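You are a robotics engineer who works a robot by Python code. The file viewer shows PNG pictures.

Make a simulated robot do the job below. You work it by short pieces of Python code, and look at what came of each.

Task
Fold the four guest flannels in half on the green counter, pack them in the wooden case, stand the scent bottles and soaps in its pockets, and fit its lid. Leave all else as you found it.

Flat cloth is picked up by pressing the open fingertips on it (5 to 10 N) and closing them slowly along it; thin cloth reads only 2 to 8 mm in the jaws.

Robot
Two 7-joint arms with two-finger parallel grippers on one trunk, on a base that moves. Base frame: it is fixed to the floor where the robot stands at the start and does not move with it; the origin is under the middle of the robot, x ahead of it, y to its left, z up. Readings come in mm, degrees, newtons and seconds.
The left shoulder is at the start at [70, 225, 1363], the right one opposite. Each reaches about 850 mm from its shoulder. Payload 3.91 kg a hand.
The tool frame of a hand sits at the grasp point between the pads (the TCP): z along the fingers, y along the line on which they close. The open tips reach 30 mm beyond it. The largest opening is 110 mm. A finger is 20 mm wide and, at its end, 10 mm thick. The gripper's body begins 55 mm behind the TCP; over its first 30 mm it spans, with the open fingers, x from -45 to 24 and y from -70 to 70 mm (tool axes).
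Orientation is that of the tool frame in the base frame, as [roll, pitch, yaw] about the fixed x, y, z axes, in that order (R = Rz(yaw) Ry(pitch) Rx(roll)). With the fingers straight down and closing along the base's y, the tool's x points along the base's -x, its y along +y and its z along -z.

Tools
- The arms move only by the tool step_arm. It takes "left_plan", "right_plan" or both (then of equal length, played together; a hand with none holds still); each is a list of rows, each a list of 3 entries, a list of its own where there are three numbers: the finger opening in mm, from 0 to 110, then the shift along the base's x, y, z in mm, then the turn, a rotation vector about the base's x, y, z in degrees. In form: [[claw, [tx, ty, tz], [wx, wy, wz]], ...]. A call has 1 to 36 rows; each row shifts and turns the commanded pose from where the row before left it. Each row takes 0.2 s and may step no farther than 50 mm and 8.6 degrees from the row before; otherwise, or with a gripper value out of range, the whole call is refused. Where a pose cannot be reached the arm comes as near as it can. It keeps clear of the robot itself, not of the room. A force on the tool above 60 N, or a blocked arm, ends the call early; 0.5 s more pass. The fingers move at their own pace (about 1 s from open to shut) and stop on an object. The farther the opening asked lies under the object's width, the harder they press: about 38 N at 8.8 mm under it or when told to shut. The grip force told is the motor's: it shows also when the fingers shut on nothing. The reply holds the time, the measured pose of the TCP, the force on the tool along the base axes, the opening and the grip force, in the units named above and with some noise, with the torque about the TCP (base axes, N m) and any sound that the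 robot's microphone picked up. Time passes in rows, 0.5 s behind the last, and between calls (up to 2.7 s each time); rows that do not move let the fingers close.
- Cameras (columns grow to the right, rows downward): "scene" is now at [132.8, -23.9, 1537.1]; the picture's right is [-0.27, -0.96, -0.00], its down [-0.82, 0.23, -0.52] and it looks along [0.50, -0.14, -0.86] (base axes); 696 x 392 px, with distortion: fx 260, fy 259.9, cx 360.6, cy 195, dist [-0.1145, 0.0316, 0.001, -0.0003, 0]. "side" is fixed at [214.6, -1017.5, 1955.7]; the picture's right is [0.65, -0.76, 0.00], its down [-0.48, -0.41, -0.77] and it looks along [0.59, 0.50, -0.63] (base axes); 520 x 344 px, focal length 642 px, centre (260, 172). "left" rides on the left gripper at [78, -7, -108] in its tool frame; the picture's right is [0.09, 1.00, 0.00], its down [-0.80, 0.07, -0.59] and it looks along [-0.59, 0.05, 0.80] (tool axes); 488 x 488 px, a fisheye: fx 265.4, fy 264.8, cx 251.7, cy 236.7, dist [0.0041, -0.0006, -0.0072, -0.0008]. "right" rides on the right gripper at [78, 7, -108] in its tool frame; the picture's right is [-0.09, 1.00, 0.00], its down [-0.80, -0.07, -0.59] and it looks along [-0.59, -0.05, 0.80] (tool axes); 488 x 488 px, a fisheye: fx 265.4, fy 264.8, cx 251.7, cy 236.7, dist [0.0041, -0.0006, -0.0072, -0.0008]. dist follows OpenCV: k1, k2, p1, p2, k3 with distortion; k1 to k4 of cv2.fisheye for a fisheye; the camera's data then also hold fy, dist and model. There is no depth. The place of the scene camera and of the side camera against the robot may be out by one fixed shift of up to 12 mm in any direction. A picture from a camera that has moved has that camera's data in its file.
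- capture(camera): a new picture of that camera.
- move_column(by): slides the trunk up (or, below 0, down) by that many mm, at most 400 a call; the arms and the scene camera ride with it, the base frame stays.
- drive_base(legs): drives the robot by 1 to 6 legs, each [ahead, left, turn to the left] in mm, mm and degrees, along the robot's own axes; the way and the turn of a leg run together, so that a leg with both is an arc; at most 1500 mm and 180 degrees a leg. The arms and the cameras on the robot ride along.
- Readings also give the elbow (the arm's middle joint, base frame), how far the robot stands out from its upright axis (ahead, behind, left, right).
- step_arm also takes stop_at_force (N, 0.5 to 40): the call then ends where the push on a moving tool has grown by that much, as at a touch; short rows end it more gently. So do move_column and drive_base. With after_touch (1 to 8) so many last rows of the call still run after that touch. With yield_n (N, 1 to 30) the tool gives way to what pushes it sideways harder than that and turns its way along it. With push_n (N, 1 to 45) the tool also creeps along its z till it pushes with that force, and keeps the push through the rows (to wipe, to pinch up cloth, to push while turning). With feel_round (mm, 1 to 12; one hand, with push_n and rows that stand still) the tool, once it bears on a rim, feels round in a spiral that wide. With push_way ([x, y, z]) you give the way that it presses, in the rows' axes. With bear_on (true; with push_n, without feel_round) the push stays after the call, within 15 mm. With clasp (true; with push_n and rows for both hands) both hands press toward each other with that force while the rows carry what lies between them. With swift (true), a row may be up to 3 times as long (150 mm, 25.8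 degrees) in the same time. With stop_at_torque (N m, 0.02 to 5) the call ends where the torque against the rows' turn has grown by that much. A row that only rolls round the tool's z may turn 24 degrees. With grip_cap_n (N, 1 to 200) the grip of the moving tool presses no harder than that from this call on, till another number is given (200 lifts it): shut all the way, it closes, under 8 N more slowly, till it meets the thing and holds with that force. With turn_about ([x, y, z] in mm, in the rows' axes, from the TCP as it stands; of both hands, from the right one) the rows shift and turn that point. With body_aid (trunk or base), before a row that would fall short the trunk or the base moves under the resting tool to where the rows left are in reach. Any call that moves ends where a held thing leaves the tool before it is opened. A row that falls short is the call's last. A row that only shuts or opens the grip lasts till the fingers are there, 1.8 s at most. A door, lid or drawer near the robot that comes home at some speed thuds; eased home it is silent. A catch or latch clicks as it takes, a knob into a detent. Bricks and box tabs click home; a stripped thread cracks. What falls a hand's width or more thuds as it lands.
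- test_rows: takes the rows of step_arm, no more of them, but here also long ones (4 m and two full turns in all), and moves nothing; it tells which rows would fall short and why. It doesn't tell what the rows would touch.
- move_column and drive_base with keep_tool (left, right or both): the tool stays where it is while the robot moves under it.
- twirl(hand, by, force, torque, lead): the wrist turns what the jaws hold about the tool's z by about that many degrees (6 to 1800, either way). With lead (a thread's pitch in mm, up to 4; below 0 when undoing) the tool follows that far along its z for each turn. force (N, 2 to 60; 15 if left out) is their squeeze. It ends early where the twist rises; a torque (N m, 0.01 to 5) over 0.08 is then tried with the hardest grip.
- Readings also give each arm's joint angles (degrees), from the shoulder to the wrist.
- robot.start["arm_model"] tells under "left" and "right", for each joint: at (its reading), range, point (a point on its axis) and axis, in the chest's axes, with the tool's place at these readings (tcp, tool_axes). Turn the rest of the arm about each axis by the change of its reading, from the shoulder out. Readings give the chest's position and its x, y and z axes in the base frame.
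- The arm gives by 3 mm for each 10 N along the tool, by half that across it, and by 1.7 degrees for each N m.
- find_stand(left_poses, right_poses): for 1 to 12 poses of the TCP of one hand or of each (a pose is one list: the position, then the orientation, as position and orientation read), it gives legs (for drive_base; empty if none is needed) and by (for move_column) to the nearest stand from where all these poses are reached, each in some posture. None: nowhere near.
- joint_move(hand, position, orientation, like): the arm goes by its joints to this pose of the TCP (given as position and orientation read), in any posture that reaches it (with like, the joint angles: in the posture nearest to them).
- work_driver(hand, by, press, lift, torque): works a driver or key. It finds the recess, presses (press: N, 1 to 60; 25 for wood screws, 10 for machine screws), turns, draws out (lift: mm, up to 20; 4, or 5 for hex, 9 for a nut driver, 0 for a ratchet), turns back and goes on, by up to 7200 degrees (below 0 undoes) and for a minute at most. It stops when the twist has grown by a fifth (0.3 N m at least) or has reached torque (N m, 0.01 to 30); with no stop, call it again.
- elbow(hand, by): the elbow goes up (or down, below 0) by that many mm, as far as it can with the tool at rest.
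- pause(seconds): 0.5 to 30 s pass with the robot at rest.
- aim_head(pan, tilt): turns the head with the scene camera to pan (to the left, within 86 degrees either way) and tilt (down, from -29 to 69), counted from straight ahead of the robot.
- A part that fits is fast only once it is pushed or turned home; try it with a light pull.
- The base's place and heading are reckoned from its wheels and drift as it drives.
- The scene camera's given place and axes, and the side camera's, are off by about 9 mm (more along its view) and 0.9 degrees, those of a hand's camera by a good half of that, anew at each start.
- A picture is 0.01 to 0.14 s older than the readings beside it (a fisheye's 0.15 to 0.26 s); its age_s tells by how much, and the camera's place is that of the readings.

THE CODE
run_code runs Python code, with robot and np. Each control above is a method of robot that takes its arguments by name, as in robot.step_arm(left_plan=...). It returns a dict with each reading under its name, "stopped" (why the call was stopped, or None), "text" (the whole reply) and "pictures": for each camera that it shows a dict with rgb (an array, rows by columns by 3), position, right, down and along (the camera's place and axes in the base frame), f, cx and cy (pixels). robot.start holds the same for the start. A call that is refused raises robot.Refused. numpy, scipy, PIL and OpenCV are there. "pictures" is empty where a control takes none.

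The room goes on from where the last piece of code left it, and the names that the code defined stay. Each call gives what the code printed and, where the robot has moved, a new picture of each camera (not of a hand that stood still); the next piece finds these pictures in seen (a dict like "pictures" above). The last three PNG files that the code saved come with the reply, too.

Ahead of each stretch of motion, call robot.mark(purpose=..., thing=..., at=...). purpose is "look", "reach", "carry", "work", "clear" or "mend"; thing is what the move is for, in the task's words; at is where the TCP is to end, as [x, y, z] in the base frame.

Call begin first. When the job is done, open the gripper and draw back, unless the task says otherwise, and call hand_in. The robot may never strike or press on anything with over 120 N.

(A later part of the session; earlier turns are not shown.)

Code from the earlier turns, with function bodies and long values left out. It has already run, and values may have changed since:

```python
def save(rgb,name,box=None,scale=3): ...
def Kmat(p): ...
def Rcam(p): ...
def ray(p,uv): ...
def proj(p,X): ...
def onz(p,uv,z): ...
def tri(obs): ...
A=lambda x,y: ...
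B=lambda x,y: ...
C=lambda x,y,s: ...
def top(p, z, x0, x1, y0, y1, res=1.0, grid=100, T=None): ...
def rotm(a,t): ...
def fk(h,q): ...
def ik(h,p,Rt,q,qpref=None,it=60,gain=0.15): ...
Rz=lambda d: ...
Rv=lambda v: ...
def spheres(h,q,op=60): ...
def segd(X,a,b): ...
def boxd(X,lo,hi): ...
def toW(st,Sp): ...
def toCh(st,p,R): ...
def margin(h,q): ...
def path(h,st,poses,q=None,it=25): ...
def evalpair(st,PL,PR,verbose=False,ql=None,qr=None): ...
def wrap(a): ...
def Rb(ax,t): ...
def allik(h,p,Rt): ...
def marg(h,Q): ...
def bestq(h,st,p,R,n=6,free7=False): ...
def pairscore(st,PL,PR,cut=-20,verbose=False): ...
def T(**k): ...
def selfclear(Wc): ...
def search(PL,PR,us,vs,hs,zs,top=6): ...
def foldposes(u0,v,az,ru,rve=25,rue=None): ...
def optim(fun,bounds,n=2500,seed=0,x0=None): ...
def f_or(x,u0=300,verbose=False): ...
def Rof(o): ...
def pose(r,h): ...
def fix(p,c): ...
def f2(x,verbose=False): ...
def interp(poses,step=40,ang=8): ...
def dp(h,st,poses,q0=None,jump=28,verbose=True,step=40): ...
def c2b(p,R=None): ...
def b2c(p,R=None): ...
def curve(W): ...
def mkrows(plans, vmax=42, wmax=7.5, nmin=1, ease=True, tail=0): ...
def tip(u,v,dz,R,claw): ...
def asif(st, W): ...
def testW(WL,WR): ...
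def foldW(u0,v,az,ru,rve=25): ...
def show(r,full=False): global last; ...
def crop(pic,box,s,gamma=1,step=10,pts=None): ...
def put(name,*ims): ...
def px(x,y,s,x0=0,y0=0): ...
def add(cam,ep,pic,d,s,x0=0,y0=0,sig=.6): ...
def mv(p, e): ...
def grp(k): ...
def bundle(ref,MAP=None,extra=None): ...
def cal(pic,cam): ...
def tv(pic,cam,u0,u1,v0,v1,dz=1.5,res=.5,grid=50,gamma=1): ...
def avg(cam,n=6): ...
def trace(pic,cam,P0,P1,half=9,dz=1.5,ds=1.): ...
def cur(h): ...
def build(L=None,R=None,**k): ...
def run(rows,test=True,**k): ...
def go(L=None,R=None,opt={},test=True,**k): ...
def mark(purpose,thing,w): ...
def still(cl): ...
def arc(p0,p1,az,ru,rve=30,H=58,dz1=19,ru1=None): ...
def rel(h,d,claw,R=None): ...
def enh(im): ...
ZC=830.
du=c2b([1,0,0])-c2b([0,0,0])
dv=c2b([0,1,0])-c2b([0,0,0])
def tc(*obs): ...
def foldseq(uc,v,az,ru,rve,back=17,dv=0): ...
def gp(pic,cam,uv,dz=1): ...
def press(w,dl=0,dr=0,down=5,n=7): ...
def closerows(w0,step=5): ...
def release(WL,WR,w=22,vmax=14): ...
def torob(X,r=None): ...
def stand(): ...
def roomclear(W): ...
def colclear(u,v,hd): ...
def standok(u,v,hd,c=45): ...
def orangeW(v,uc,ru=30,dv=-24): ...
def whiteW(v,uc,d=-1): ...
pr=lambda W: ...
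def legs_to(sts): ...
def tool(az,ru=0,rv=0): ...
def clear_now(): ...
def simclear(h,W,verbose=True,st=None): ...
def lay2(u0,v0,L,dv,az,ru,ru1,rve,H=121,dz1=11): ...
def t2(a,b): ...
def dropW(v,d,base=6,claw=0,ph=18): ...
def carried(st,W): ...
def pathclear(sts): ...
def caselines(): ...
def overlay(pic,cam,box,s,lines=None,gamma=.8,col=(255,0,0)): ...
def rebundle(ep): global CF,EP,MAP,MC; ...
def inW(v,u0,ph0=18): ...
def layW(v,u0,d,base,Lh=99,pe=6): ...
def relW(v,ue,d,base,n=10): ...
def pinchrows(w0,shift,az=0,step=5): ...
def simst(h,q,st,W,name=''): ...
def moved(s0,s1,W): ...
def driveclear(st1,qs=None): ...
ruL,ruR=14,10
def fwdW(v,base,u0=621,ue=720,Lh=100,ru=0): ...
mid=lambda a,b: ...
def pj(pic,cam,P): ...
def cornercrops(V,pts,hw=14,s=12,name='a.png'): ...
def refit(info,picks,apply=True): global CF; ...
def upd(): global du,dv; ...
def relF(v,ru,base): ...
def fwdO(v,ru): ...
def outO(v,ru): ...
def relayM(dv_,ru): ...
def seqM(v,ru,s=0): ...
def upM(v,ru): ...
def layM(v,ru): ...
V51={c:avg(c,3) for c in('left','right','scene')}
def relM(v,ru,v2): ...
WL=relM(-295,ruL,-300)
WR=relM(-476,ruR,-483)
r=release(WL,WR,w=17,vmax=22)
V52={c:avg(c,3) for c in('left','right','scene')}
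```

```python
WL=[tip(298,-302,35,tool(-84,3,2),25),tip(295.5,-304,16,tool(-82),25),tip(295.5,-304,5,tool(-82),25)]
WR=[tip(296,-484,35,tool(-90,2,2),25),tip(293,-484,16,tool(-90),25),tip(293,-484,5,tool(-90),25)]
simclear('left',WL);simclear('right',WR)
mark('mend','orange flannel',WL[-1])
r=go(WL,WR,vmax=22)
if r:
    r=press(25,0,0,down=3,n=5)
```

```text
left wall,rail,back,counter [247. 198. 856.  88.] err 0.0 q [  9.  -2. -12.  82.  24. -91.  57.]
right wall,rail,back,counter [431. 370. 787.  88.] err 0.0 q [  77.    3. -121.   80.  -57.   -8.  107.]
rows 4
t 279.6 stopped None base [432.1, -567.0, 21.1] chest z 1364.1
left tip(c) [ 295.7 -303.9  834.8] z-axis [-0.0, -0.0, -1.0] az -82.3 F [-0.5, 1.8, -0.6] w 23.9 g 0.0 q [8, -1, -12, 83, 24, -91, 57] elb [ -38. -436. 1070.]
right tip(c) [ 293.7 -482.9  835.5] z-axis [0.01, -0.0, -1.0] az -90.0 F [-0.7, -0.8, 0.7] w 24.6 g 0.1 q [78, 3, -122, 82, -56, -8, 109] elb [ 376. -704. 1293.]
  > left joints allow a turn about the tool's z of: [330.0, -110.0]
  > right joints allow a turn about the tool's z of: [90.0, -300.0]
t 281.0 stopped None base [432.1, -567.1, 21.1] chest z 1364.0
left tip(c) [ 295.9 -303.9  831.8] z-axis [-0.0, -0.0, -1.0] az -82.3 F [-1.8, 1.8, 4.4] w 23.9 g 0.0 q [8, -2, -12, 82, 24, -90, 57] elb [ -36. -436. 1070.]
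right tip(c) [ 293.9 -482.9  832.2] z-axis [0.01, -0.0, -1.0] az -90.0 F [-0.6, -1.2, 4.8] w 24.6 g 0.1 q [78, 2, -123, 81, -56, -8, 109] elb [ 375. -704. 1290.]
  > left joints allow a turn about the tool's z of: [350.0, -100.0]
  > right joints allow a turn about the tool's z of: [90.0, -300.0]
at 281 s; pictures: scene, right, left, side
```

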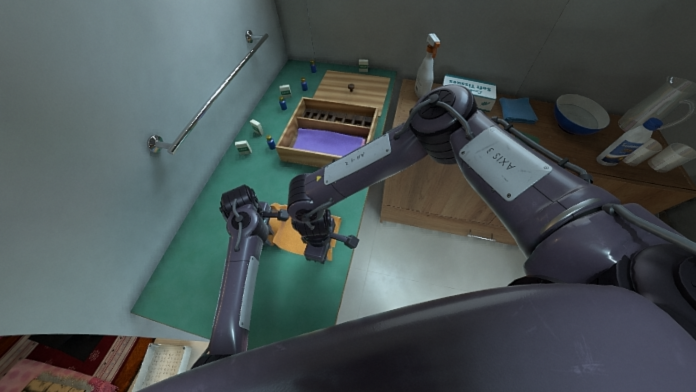

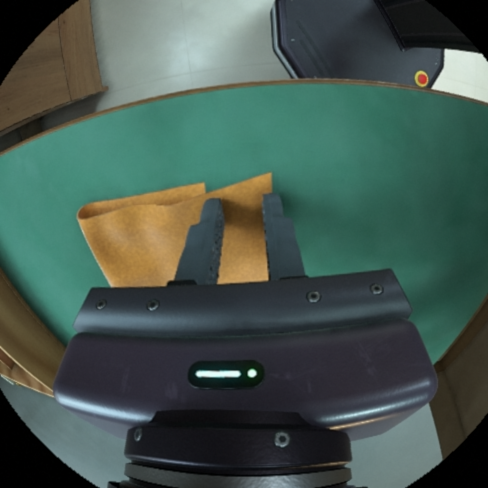

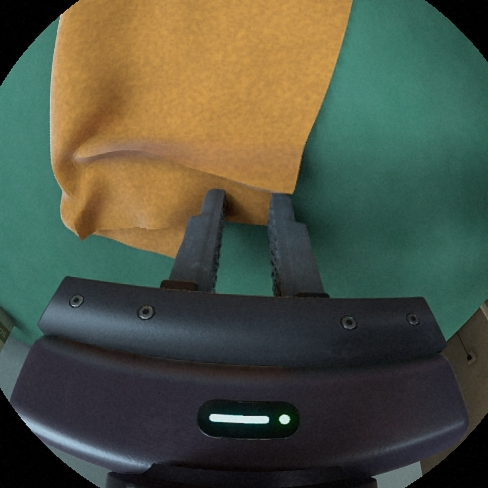

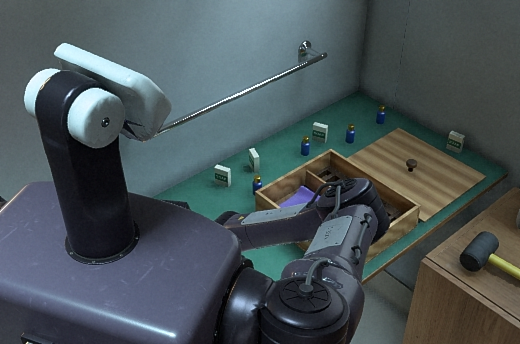

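```python
n=7;d=(du*8+dv*35)/n
fl=[[25,d.round(3).tolist(),[0,0,-13/n]]]*n+still([25])
fr=[[25,[0,0,-.01],[0,0,0]]]*n+still([25])
mark('mend','orange flannel',tip(304,-269,2,tool(-95),0))
r=run(dict(left_plan=fl,right_plan=fr),test=False,push_n=4,push_way=[0,0,-1])
V53={c:avg(c,3) for c in('left','right','scene')}
put('c.png',tv(V53['left'],'left',230,440,-550,-230,dz=2,res=.4),tv(V53['right'],'right',230,440,-550,-230,dz=2,res=.4))
```

```text
t 283.0 stopped None base [432.1, -567.0, 21.1] chest z 1364.0
left tip(c) [ 303.7 -270.6  831.8] z-axis [-0.0, -0.01, -1.0] az -95.0 F [-2.9, 0.0, 4.7] w 23.9 g 0.0 q [12, -2, -6, 78, 16, -90, 47] elb [ -21. -425. 1074.]
right tip(c) [ 293.9 -483.1  832.4] z-axis [0.01, 0.0, -1.0] az -90.0 F [-0.5, -0.3, 2.1] w 24.6 g 0.1 q [78, 2, -123, 81, -56, -8, 109] elb [ 375. -704. 1290.]
  > left joints allow a turn about the tool's z of: [340.0, -110.0]
  > right joints allow a turn about the tool's z of: [90.0, -300.0]
at 283 s; pictures: scene, left, side, c.png
```

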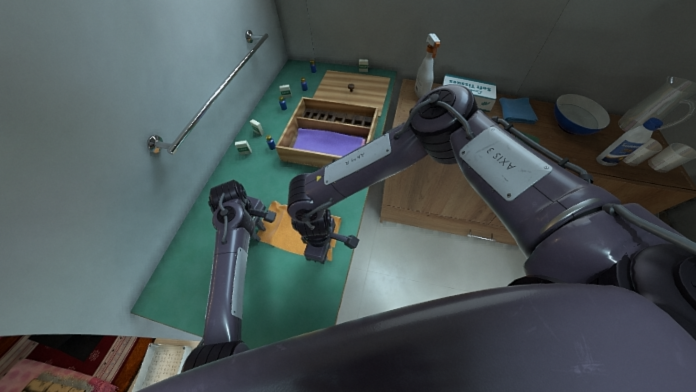

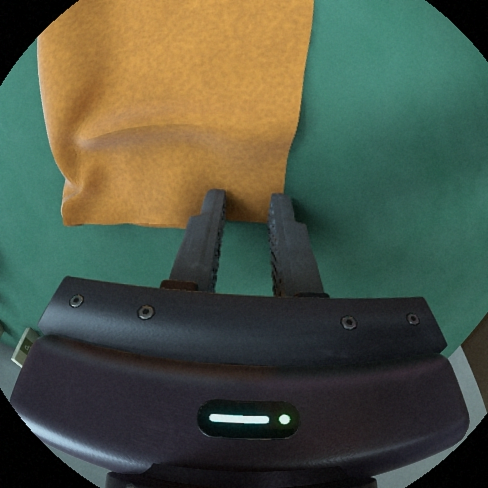

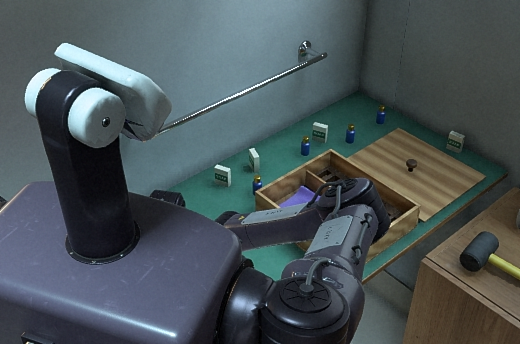

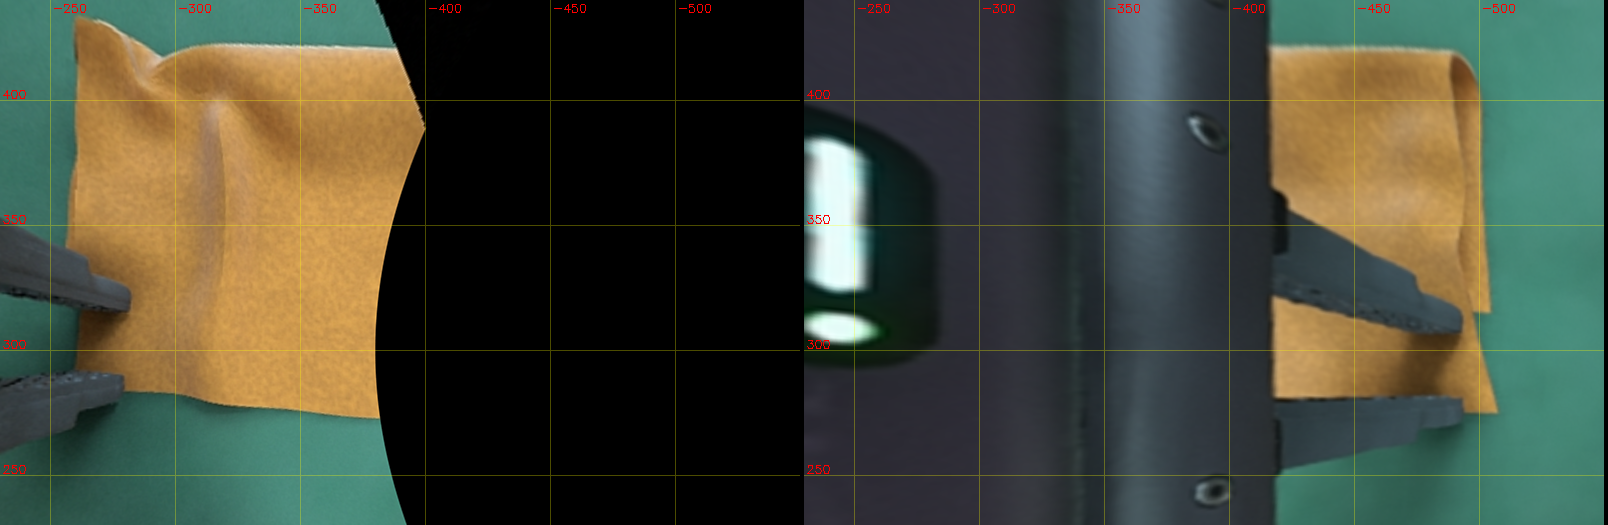

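```python
f=[[w,[0,0,-.02],[0,0,0]] for w in(20,20,15,15,10,10)]+still([0,0,0,0])
r=run(dict(left_plan=f,right_plan=f),test=False,push_n=5,push_way=[0,0,-1])
V54={c:avg(c,3) for c in('left','right')}
put('a.png',crop(V54['left'],(100,100,340,280),4,.9),crop(V54['right'],(100,100,340,280),4,.9))
```

```text
t 291.2 stopped None base [432.1, -567.0, 21.1] chest z 1364.1
left tip(c) [ 304.2 -269.1  831.8] z-axis [0.0, -0.0, -1.0] az -95.1 F [0.1, 0.5, 7.3] w 0.0 g 0.7 q [12, -2, -6, 78, 16, -90, 47] elb [ -21. -424. 1075.]
right tip(c) [ 293.1 -483.3  831.8] z-axis [0.0, -0.0, -1.0] az -90.0 F [-0.3, 0.4, 3.9] w 1.0 g 1.1 q [78, 2, -122, 81, -56, -8, 109] elb [ 375. -704. 1289.]
  > left joints allow a turn about the tool's z of: [340.0, -100.0]
  > right joints allow a turn about the tool's z of: [100.0, -300.0]
at 291 s; pictures: scene, right, left, side, a.png
```

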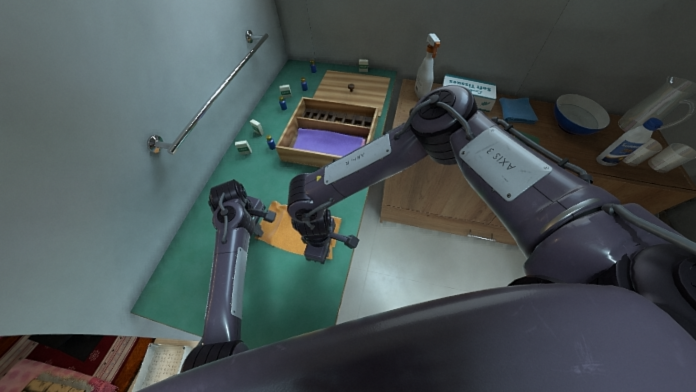

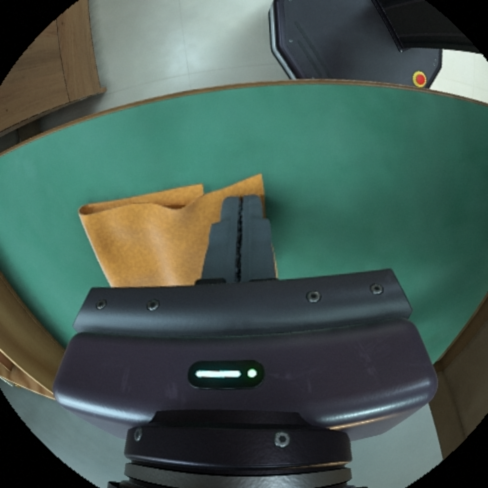

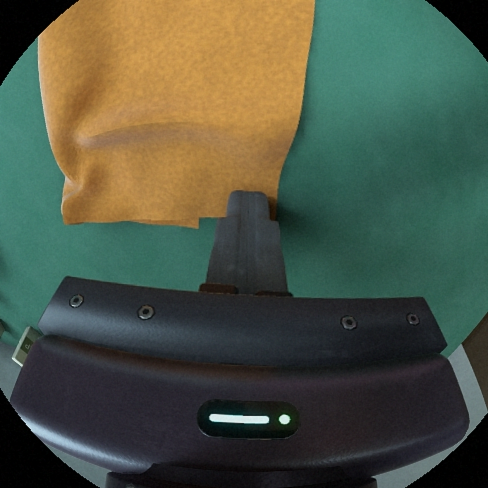

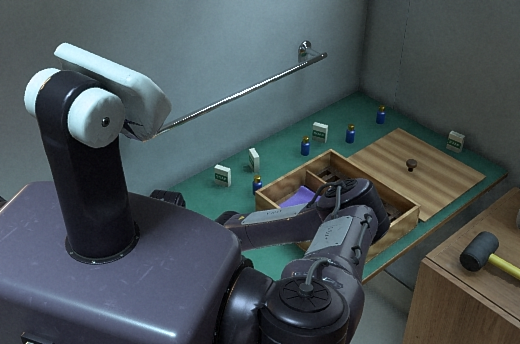

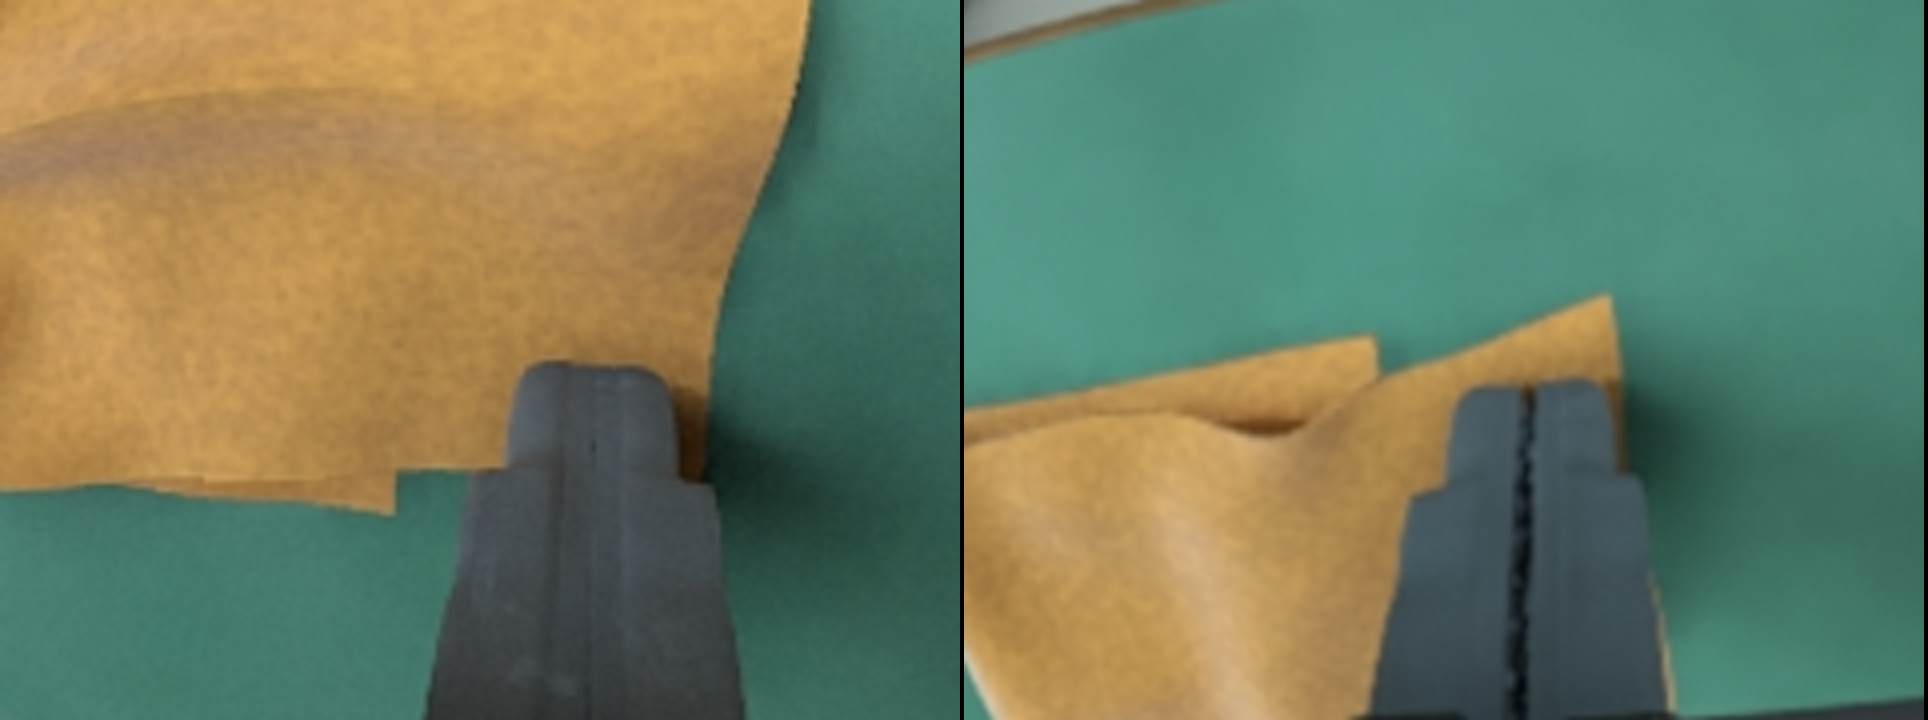

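```python
WL=[tip(304,-270,22,tool(-94),10),tip(345,-280,48,tool(-92),36),tip(402,-287,42,tool(-90,0,1),48)]
WR=[tip(293,-483,22,tool(-90),10),tip(340,-477,48,tool(-90),30),tip(402,-470,42,tool(-90,0,1),38)]
mark('mend','orange flannel',tip(402,-287,2,tool(-90),48))
r=go(WL,WR,vmax=26)
V55={c:avg(c,4) for c in('left','right','scene')}
put('c.png',tv(V55['left'],'left',250,450,-550,-230,dz=2,res=.4),tv(V55['right'],'right',250,450,-550,-230,dz=2,res=.4))
put('b.png',tv(V55['scene'],'scene',250,450,-550,-230,dz=2,res=.4))
```

```text
rows 7
t 294.1 stopped None base [432.1, -567.0, 21.1] chest z 1361.2
left tip(c) [ 400.9 -286.4  869.7] z-axis [0.02, 0.0, -1.0] az -90.0 F [1.0, 1.3, -0.7] w 48.6 g 0.0 q [28, -6, -11, 63, 19, -90, 55] elb [  58. -412. 1106.]
right tip(c) [ 401.9 -469.6  869.7] z-axis [0.02, 0.0, -1.0] az -90.4 F [-0.1, -1.3, -1.0] w 36.7 g 0.0 q [84, 6, -122, 71, -57, 3, 97] elb [ 388. -716. 1318.]
  > left joints allow a turn about the tool's z of: [360.0, -70.0]
  > right joints allow a turn about the tool's z of: [100.0, -280.0]
at 294 s; pictures: scene, right, left, side, c.png, b.png
```

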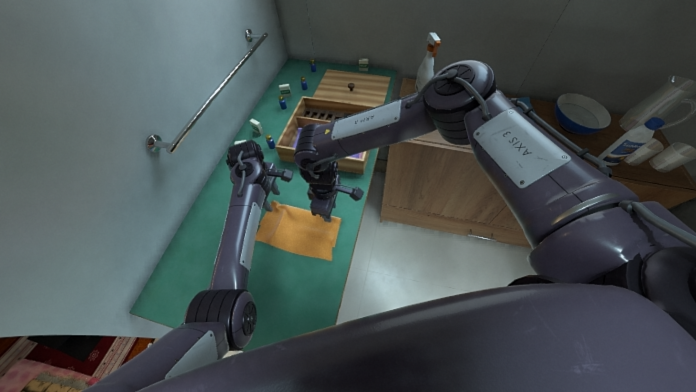

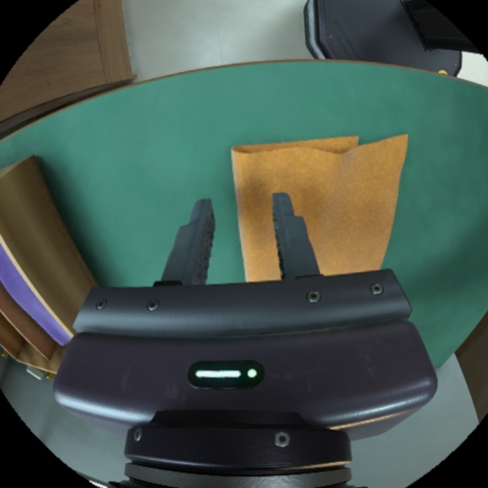

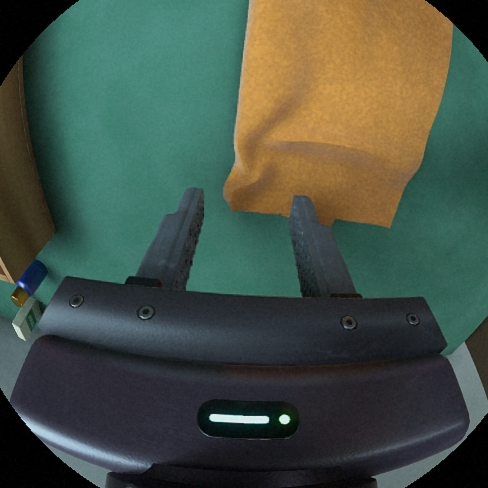

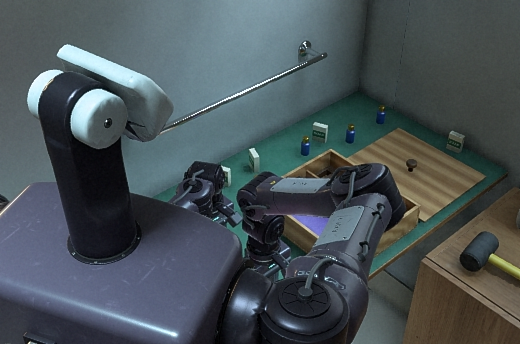

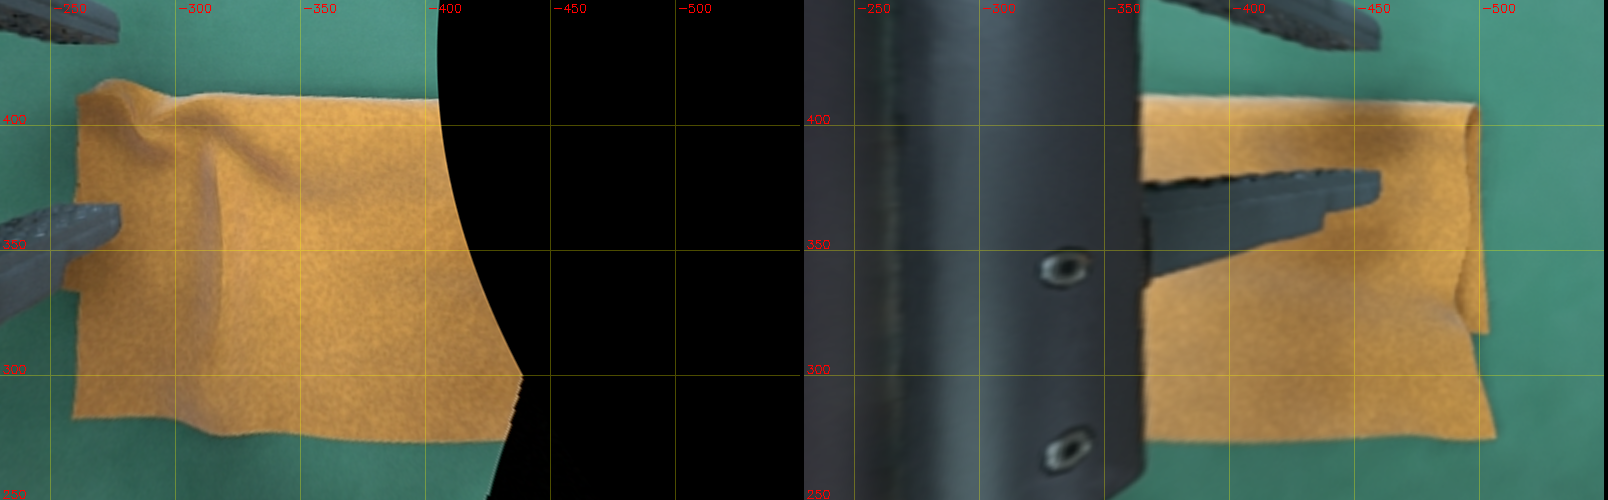

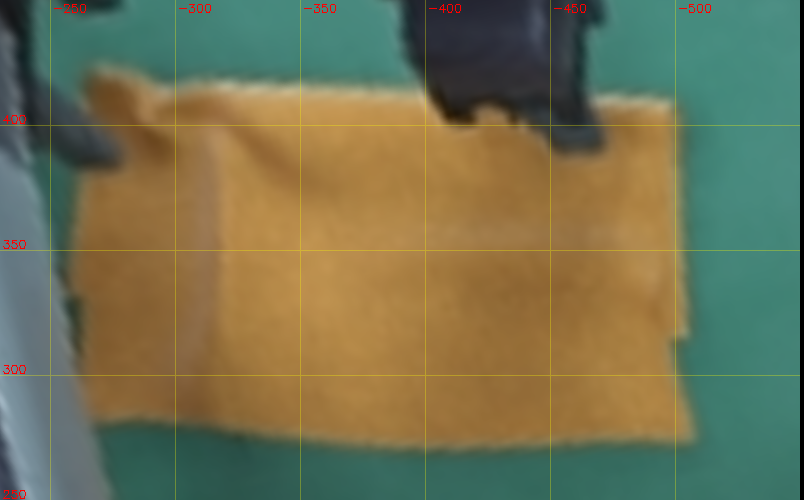

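```python
put('a.png',crop(V55['left'],(205,110,315,230),7,1.2),crop(V53['left'],(35,110,145,240),7,1.2))
put('b.png',crop(V52['left'],(110,90,220,205),7,1.2),crop(V55['scene'],(258,195,298,235),20,1.0))
print(tc((V55['left'],'left',(231,209)),(V53['left'],'left',(64,224))))
```

```text
(array([ 410.7, -274.8,   23.8]), [0.1, 0.1])
at 294 s; pictures: a.png, b.png
```

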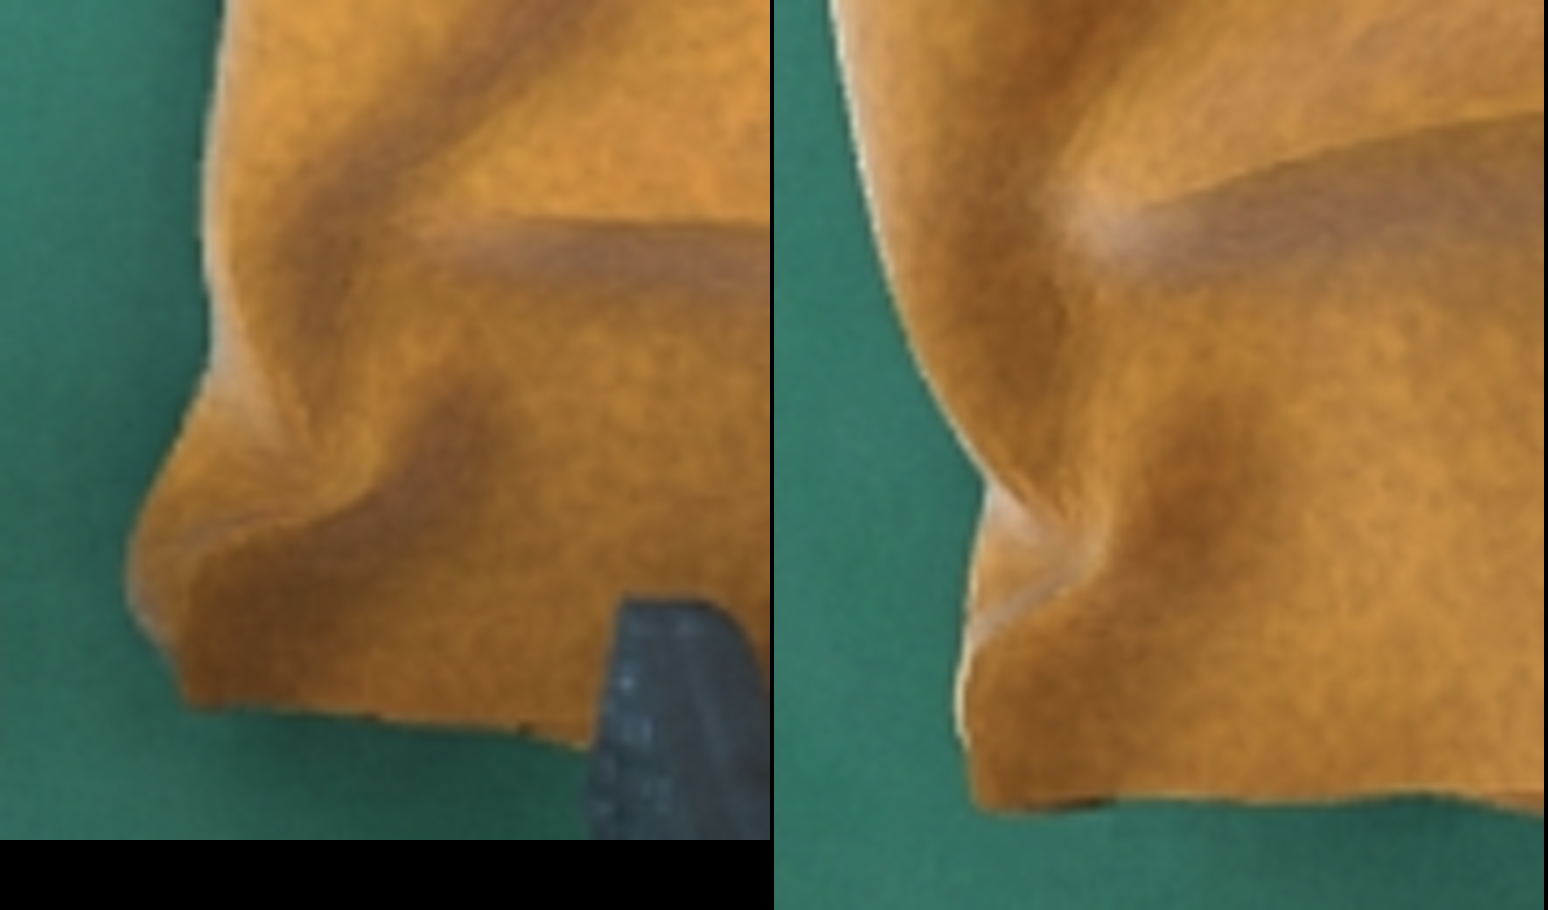

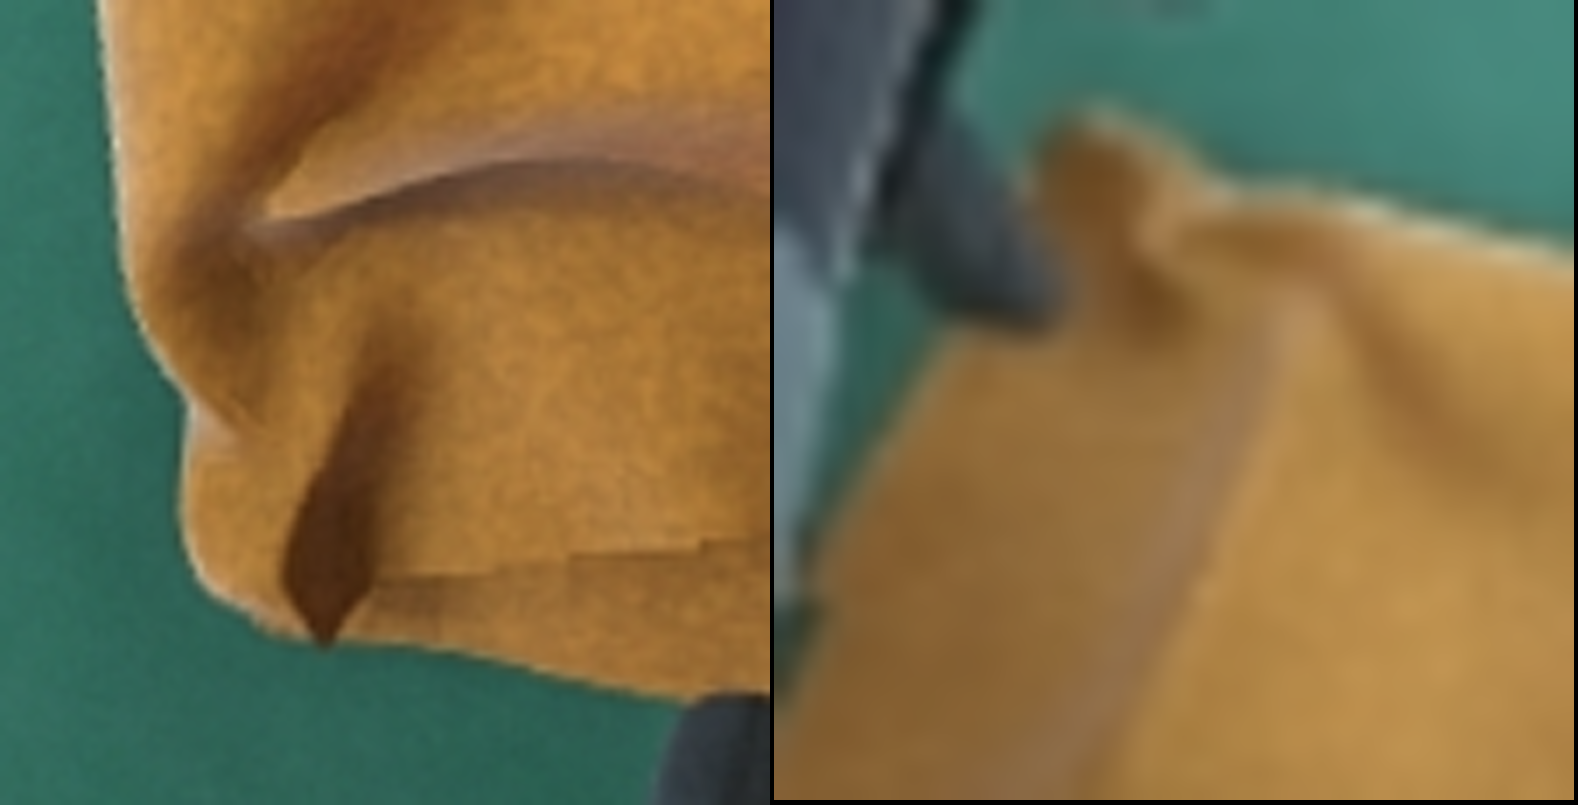

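```python
Rm=tool(-90,0,-1)
WL=[tip(395,-300,24,Rm,42),tip(395,-300,7,Rm,42)]
WR=[tip(393.5,-478,24,Rm,39),tip(393.5,-478,7,Rm,39)]
r=go(WL,WR,vmax=18)
if r:
    f=lambda w:[[w,[0,0,-1.8],[0,0,0]],[w,[0,0,-1.2],[0,0,0]]]+still([w]*3)
    r=run(dict(left_plan=f(42),right_plan=f(39)),test=False,push_n=5,push_way=[0,0,-1])
    pl=pinchrows(42,29,step=6);pr_=pinchrows(39,26,step=5.5);print(len(pl),len(pr_))
    r=run(dict(left_plan=pl[:8],right_plan=pr_[:8]),test=False,push_n=5,push_way=[0,0,-1])
    V56={c:avg(c,3) for c in('left','right','scene')}
    put('c.png',tv(V56['left'],'left',250,450,-550,-230,dz=2,res=.4),tv(V56['right'],'right',250,450,-550,-230,dz=2,res=.4))
```

```text
rows 3
t 295.2 stopped None base [432.1, -567.0, 21.1] chest z 1361.2
left tip(c) [ 395.3 -299.9  837.5] z-axis [-0.02, -0.0, -1.0] az -90.1 F [1.3, 3.2, 0.5] w 41.6 g 0.1 q [28, -8, -12, 57, 19, -86, 55] elb [  60. -417. 1107.]
right tip(c) [ 393.5 -477.3  837. ] z-axis [-0.02, -0.01, -1.0] az -89.7 F [-0.1, -0.8, 0.2] w 39.7 g 0.1 q [80, 5, -123, 67, -55, 3, 95] elb [ 383. -714. 1297.]
  > left joints allow a turn about the tool's z of: [360.0, -40.0]
  > right joints allow a turn about the tool's z of: [220.0, -280.0]
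t 296.3 stopped None base [432.1, -567.0, 21.1] chest z 1361.3
left tip(c) [ 395.3 -300.6  832.1] z-axis [-0.02, -0.0, -1.0] az -90.1 F [0.7, 2.8, 5.1] w 41.6 g 0.1 q [28, -8, -11, 56, 19, -85, 56] elb [  61. -417. 1108.]
right tip(c) [ 393.4 -478.1  832. ] z-axis [-0.02, -0.01, -1.0] az -89.8 F [1.0, -1.7, 5.9] w 39.6 g 0.0 q [79, 5, -123, 66, -55, 4, 94] elb [ 381. -713. 1293.]
  > left joints allow a turn about the tool's z of: [360.0, -40.0]
  > right joints allow a turn about the tool's z of: [220.0, -280.0]
15 15
t 298.2 stopped None base [432.1, -567.0, 21.1] chest z 1361.2
left tip(c) [ 411.8 -300.1  832. ] z-axis [-0.02, -0.0, -1.0] az -89.8 F [-3.0, 2.3, 7.2] w 18.0 g 1.2 q [32, -9, -11, 49, 19, -83, 57] elb [  81. -415. 1122.]
right tip(c) [ 405.7 -477.8  832.4] z-axis [-0.02, -0.0, -1.0] az -89.6 F [-4.4, -0.5, 4.3] w 16.9 g 1.6 q [79, 5, -123, 64, -54, 5, 92] elb [ 381. -713. 1292.]
  > left joints allow a turn about the tool's z of: [360.0, -40.0]
  > right joints allow a turn about the tool's z of: [220.0, -280.0]
at 298 s; pictures: scene, right, left, side, c.png
```

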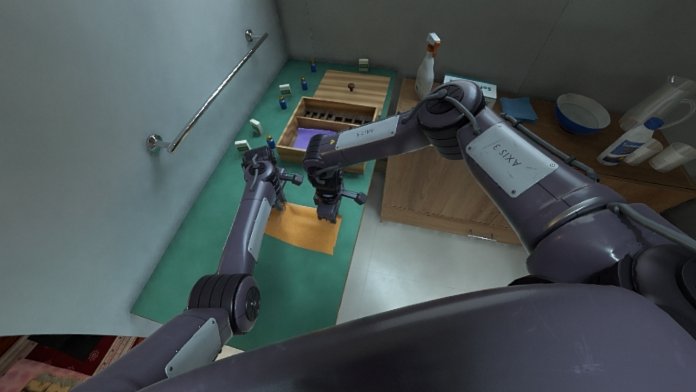

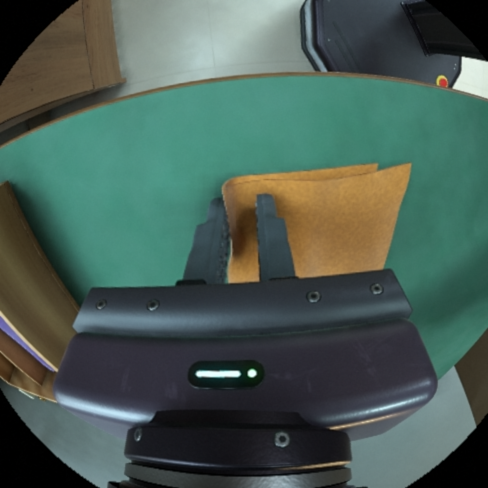

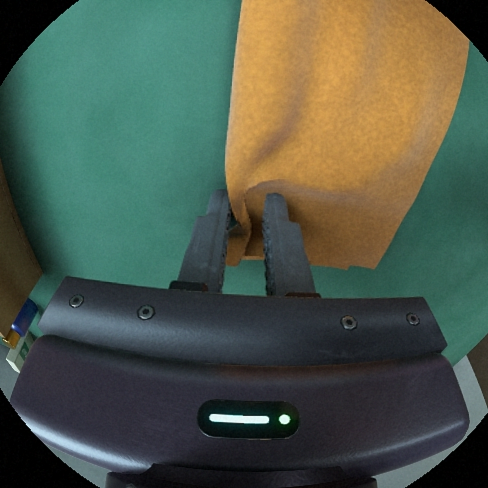

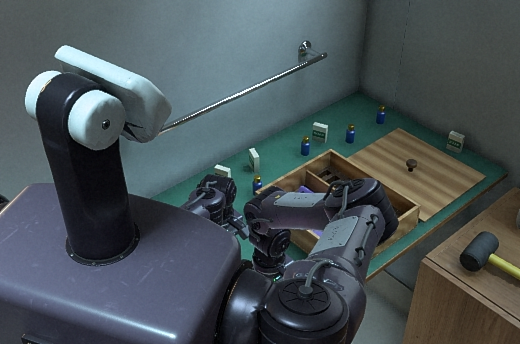

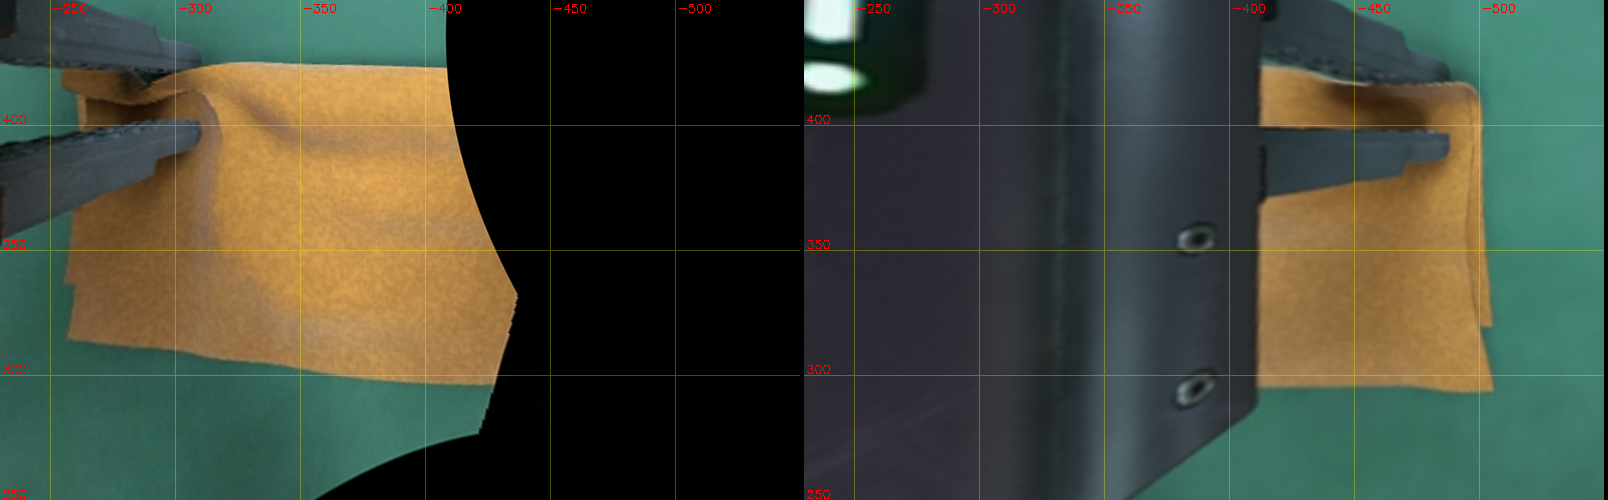

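```python
def drawrows(w,s):
    return [[w,(du*s*f).round(3).tolist(),[0,0,0]] for f in(.2,.2,.2)]+[[w_,(du*s*.1).round(3).tolist(),[0,0,0]] for w_ in(11,11,0,0)]+still([0,0])
r=run(dict(left_plan=drawrows(18,16),right_plan=drawrows(17,20)),test=False,push_n=5,push_way=[0,0,-1])
V57={c:avg(c,3) for c in('left','right','scene')}
put('c.png',tv(V57['left'],'left',270,470,-550,-230,dz=2,res=.4),tv(V57['right'],'right',270,470,-550,-230,dz=2,res=.4))
```

```text
t 300.3 stopped None base [432.1, -567.0, 21.1] chest z 1361.2
left tip(c) [ 427.9 -299.8  832.9] z-axis [-0.02, -0.0, -1.0] az -89.9 F [-2.8, 2.4, 4.4] w 2.6 g 38.7 q [37, -10, -10, 42, 18, -81, 58] elb [  99. -411. 1137.]
right tip(c) [ 427.  -477.6  832.4] z-axis [-0.02, 0.0, -1.0] az -89.9 F [-3.8, 0.0, 4.1] w 2.8 g 4.7 q [79, 4, -124, 59, -54, 7, 89] elb [ 380. -712. 1291.]
  > left joints allow a turn about the tool's z of: [300.0, -40.0]
  > right joints allow a turn about the tool's z of: [210.0, -280.0]
at 300 s; pictures: scene, right, left, side, c.png
```

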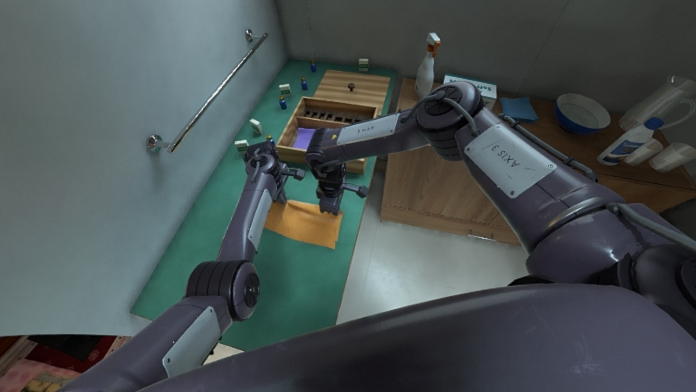

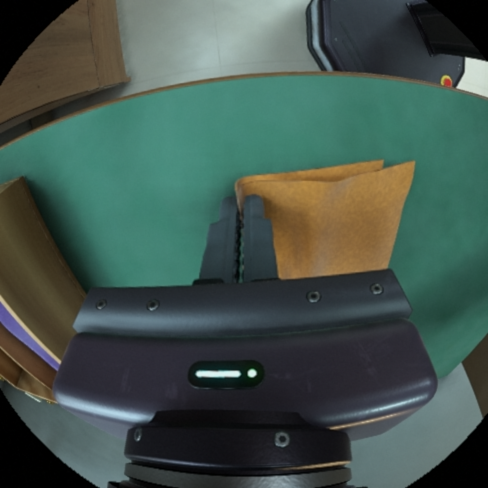

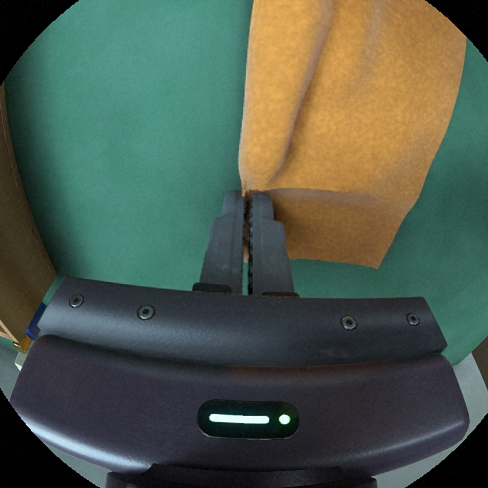

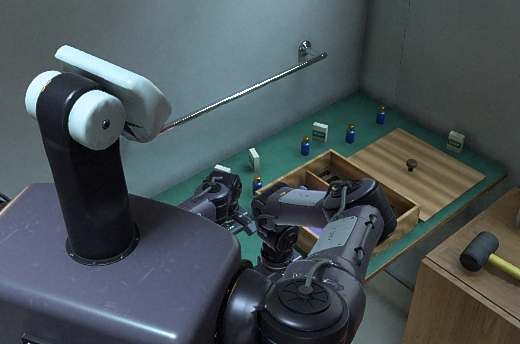

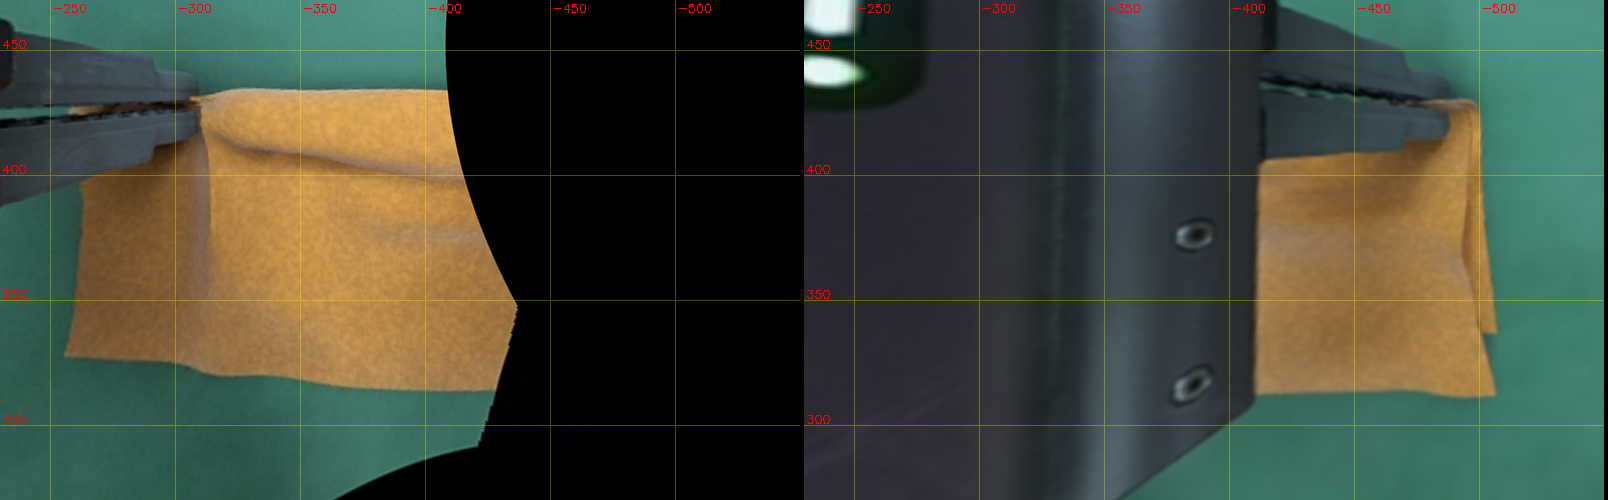

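```python
A=avg('left',10)
put('a.png',crop(A,(270,215,400,285),8,1.0),crop(V56['left'],(270,215,400,285),6,1.0))
put('b.png',crop(avg('scene',8),(250,190,350,260),11,.9))
```

```text
at 300 s; pictures: a.png, b.png
```

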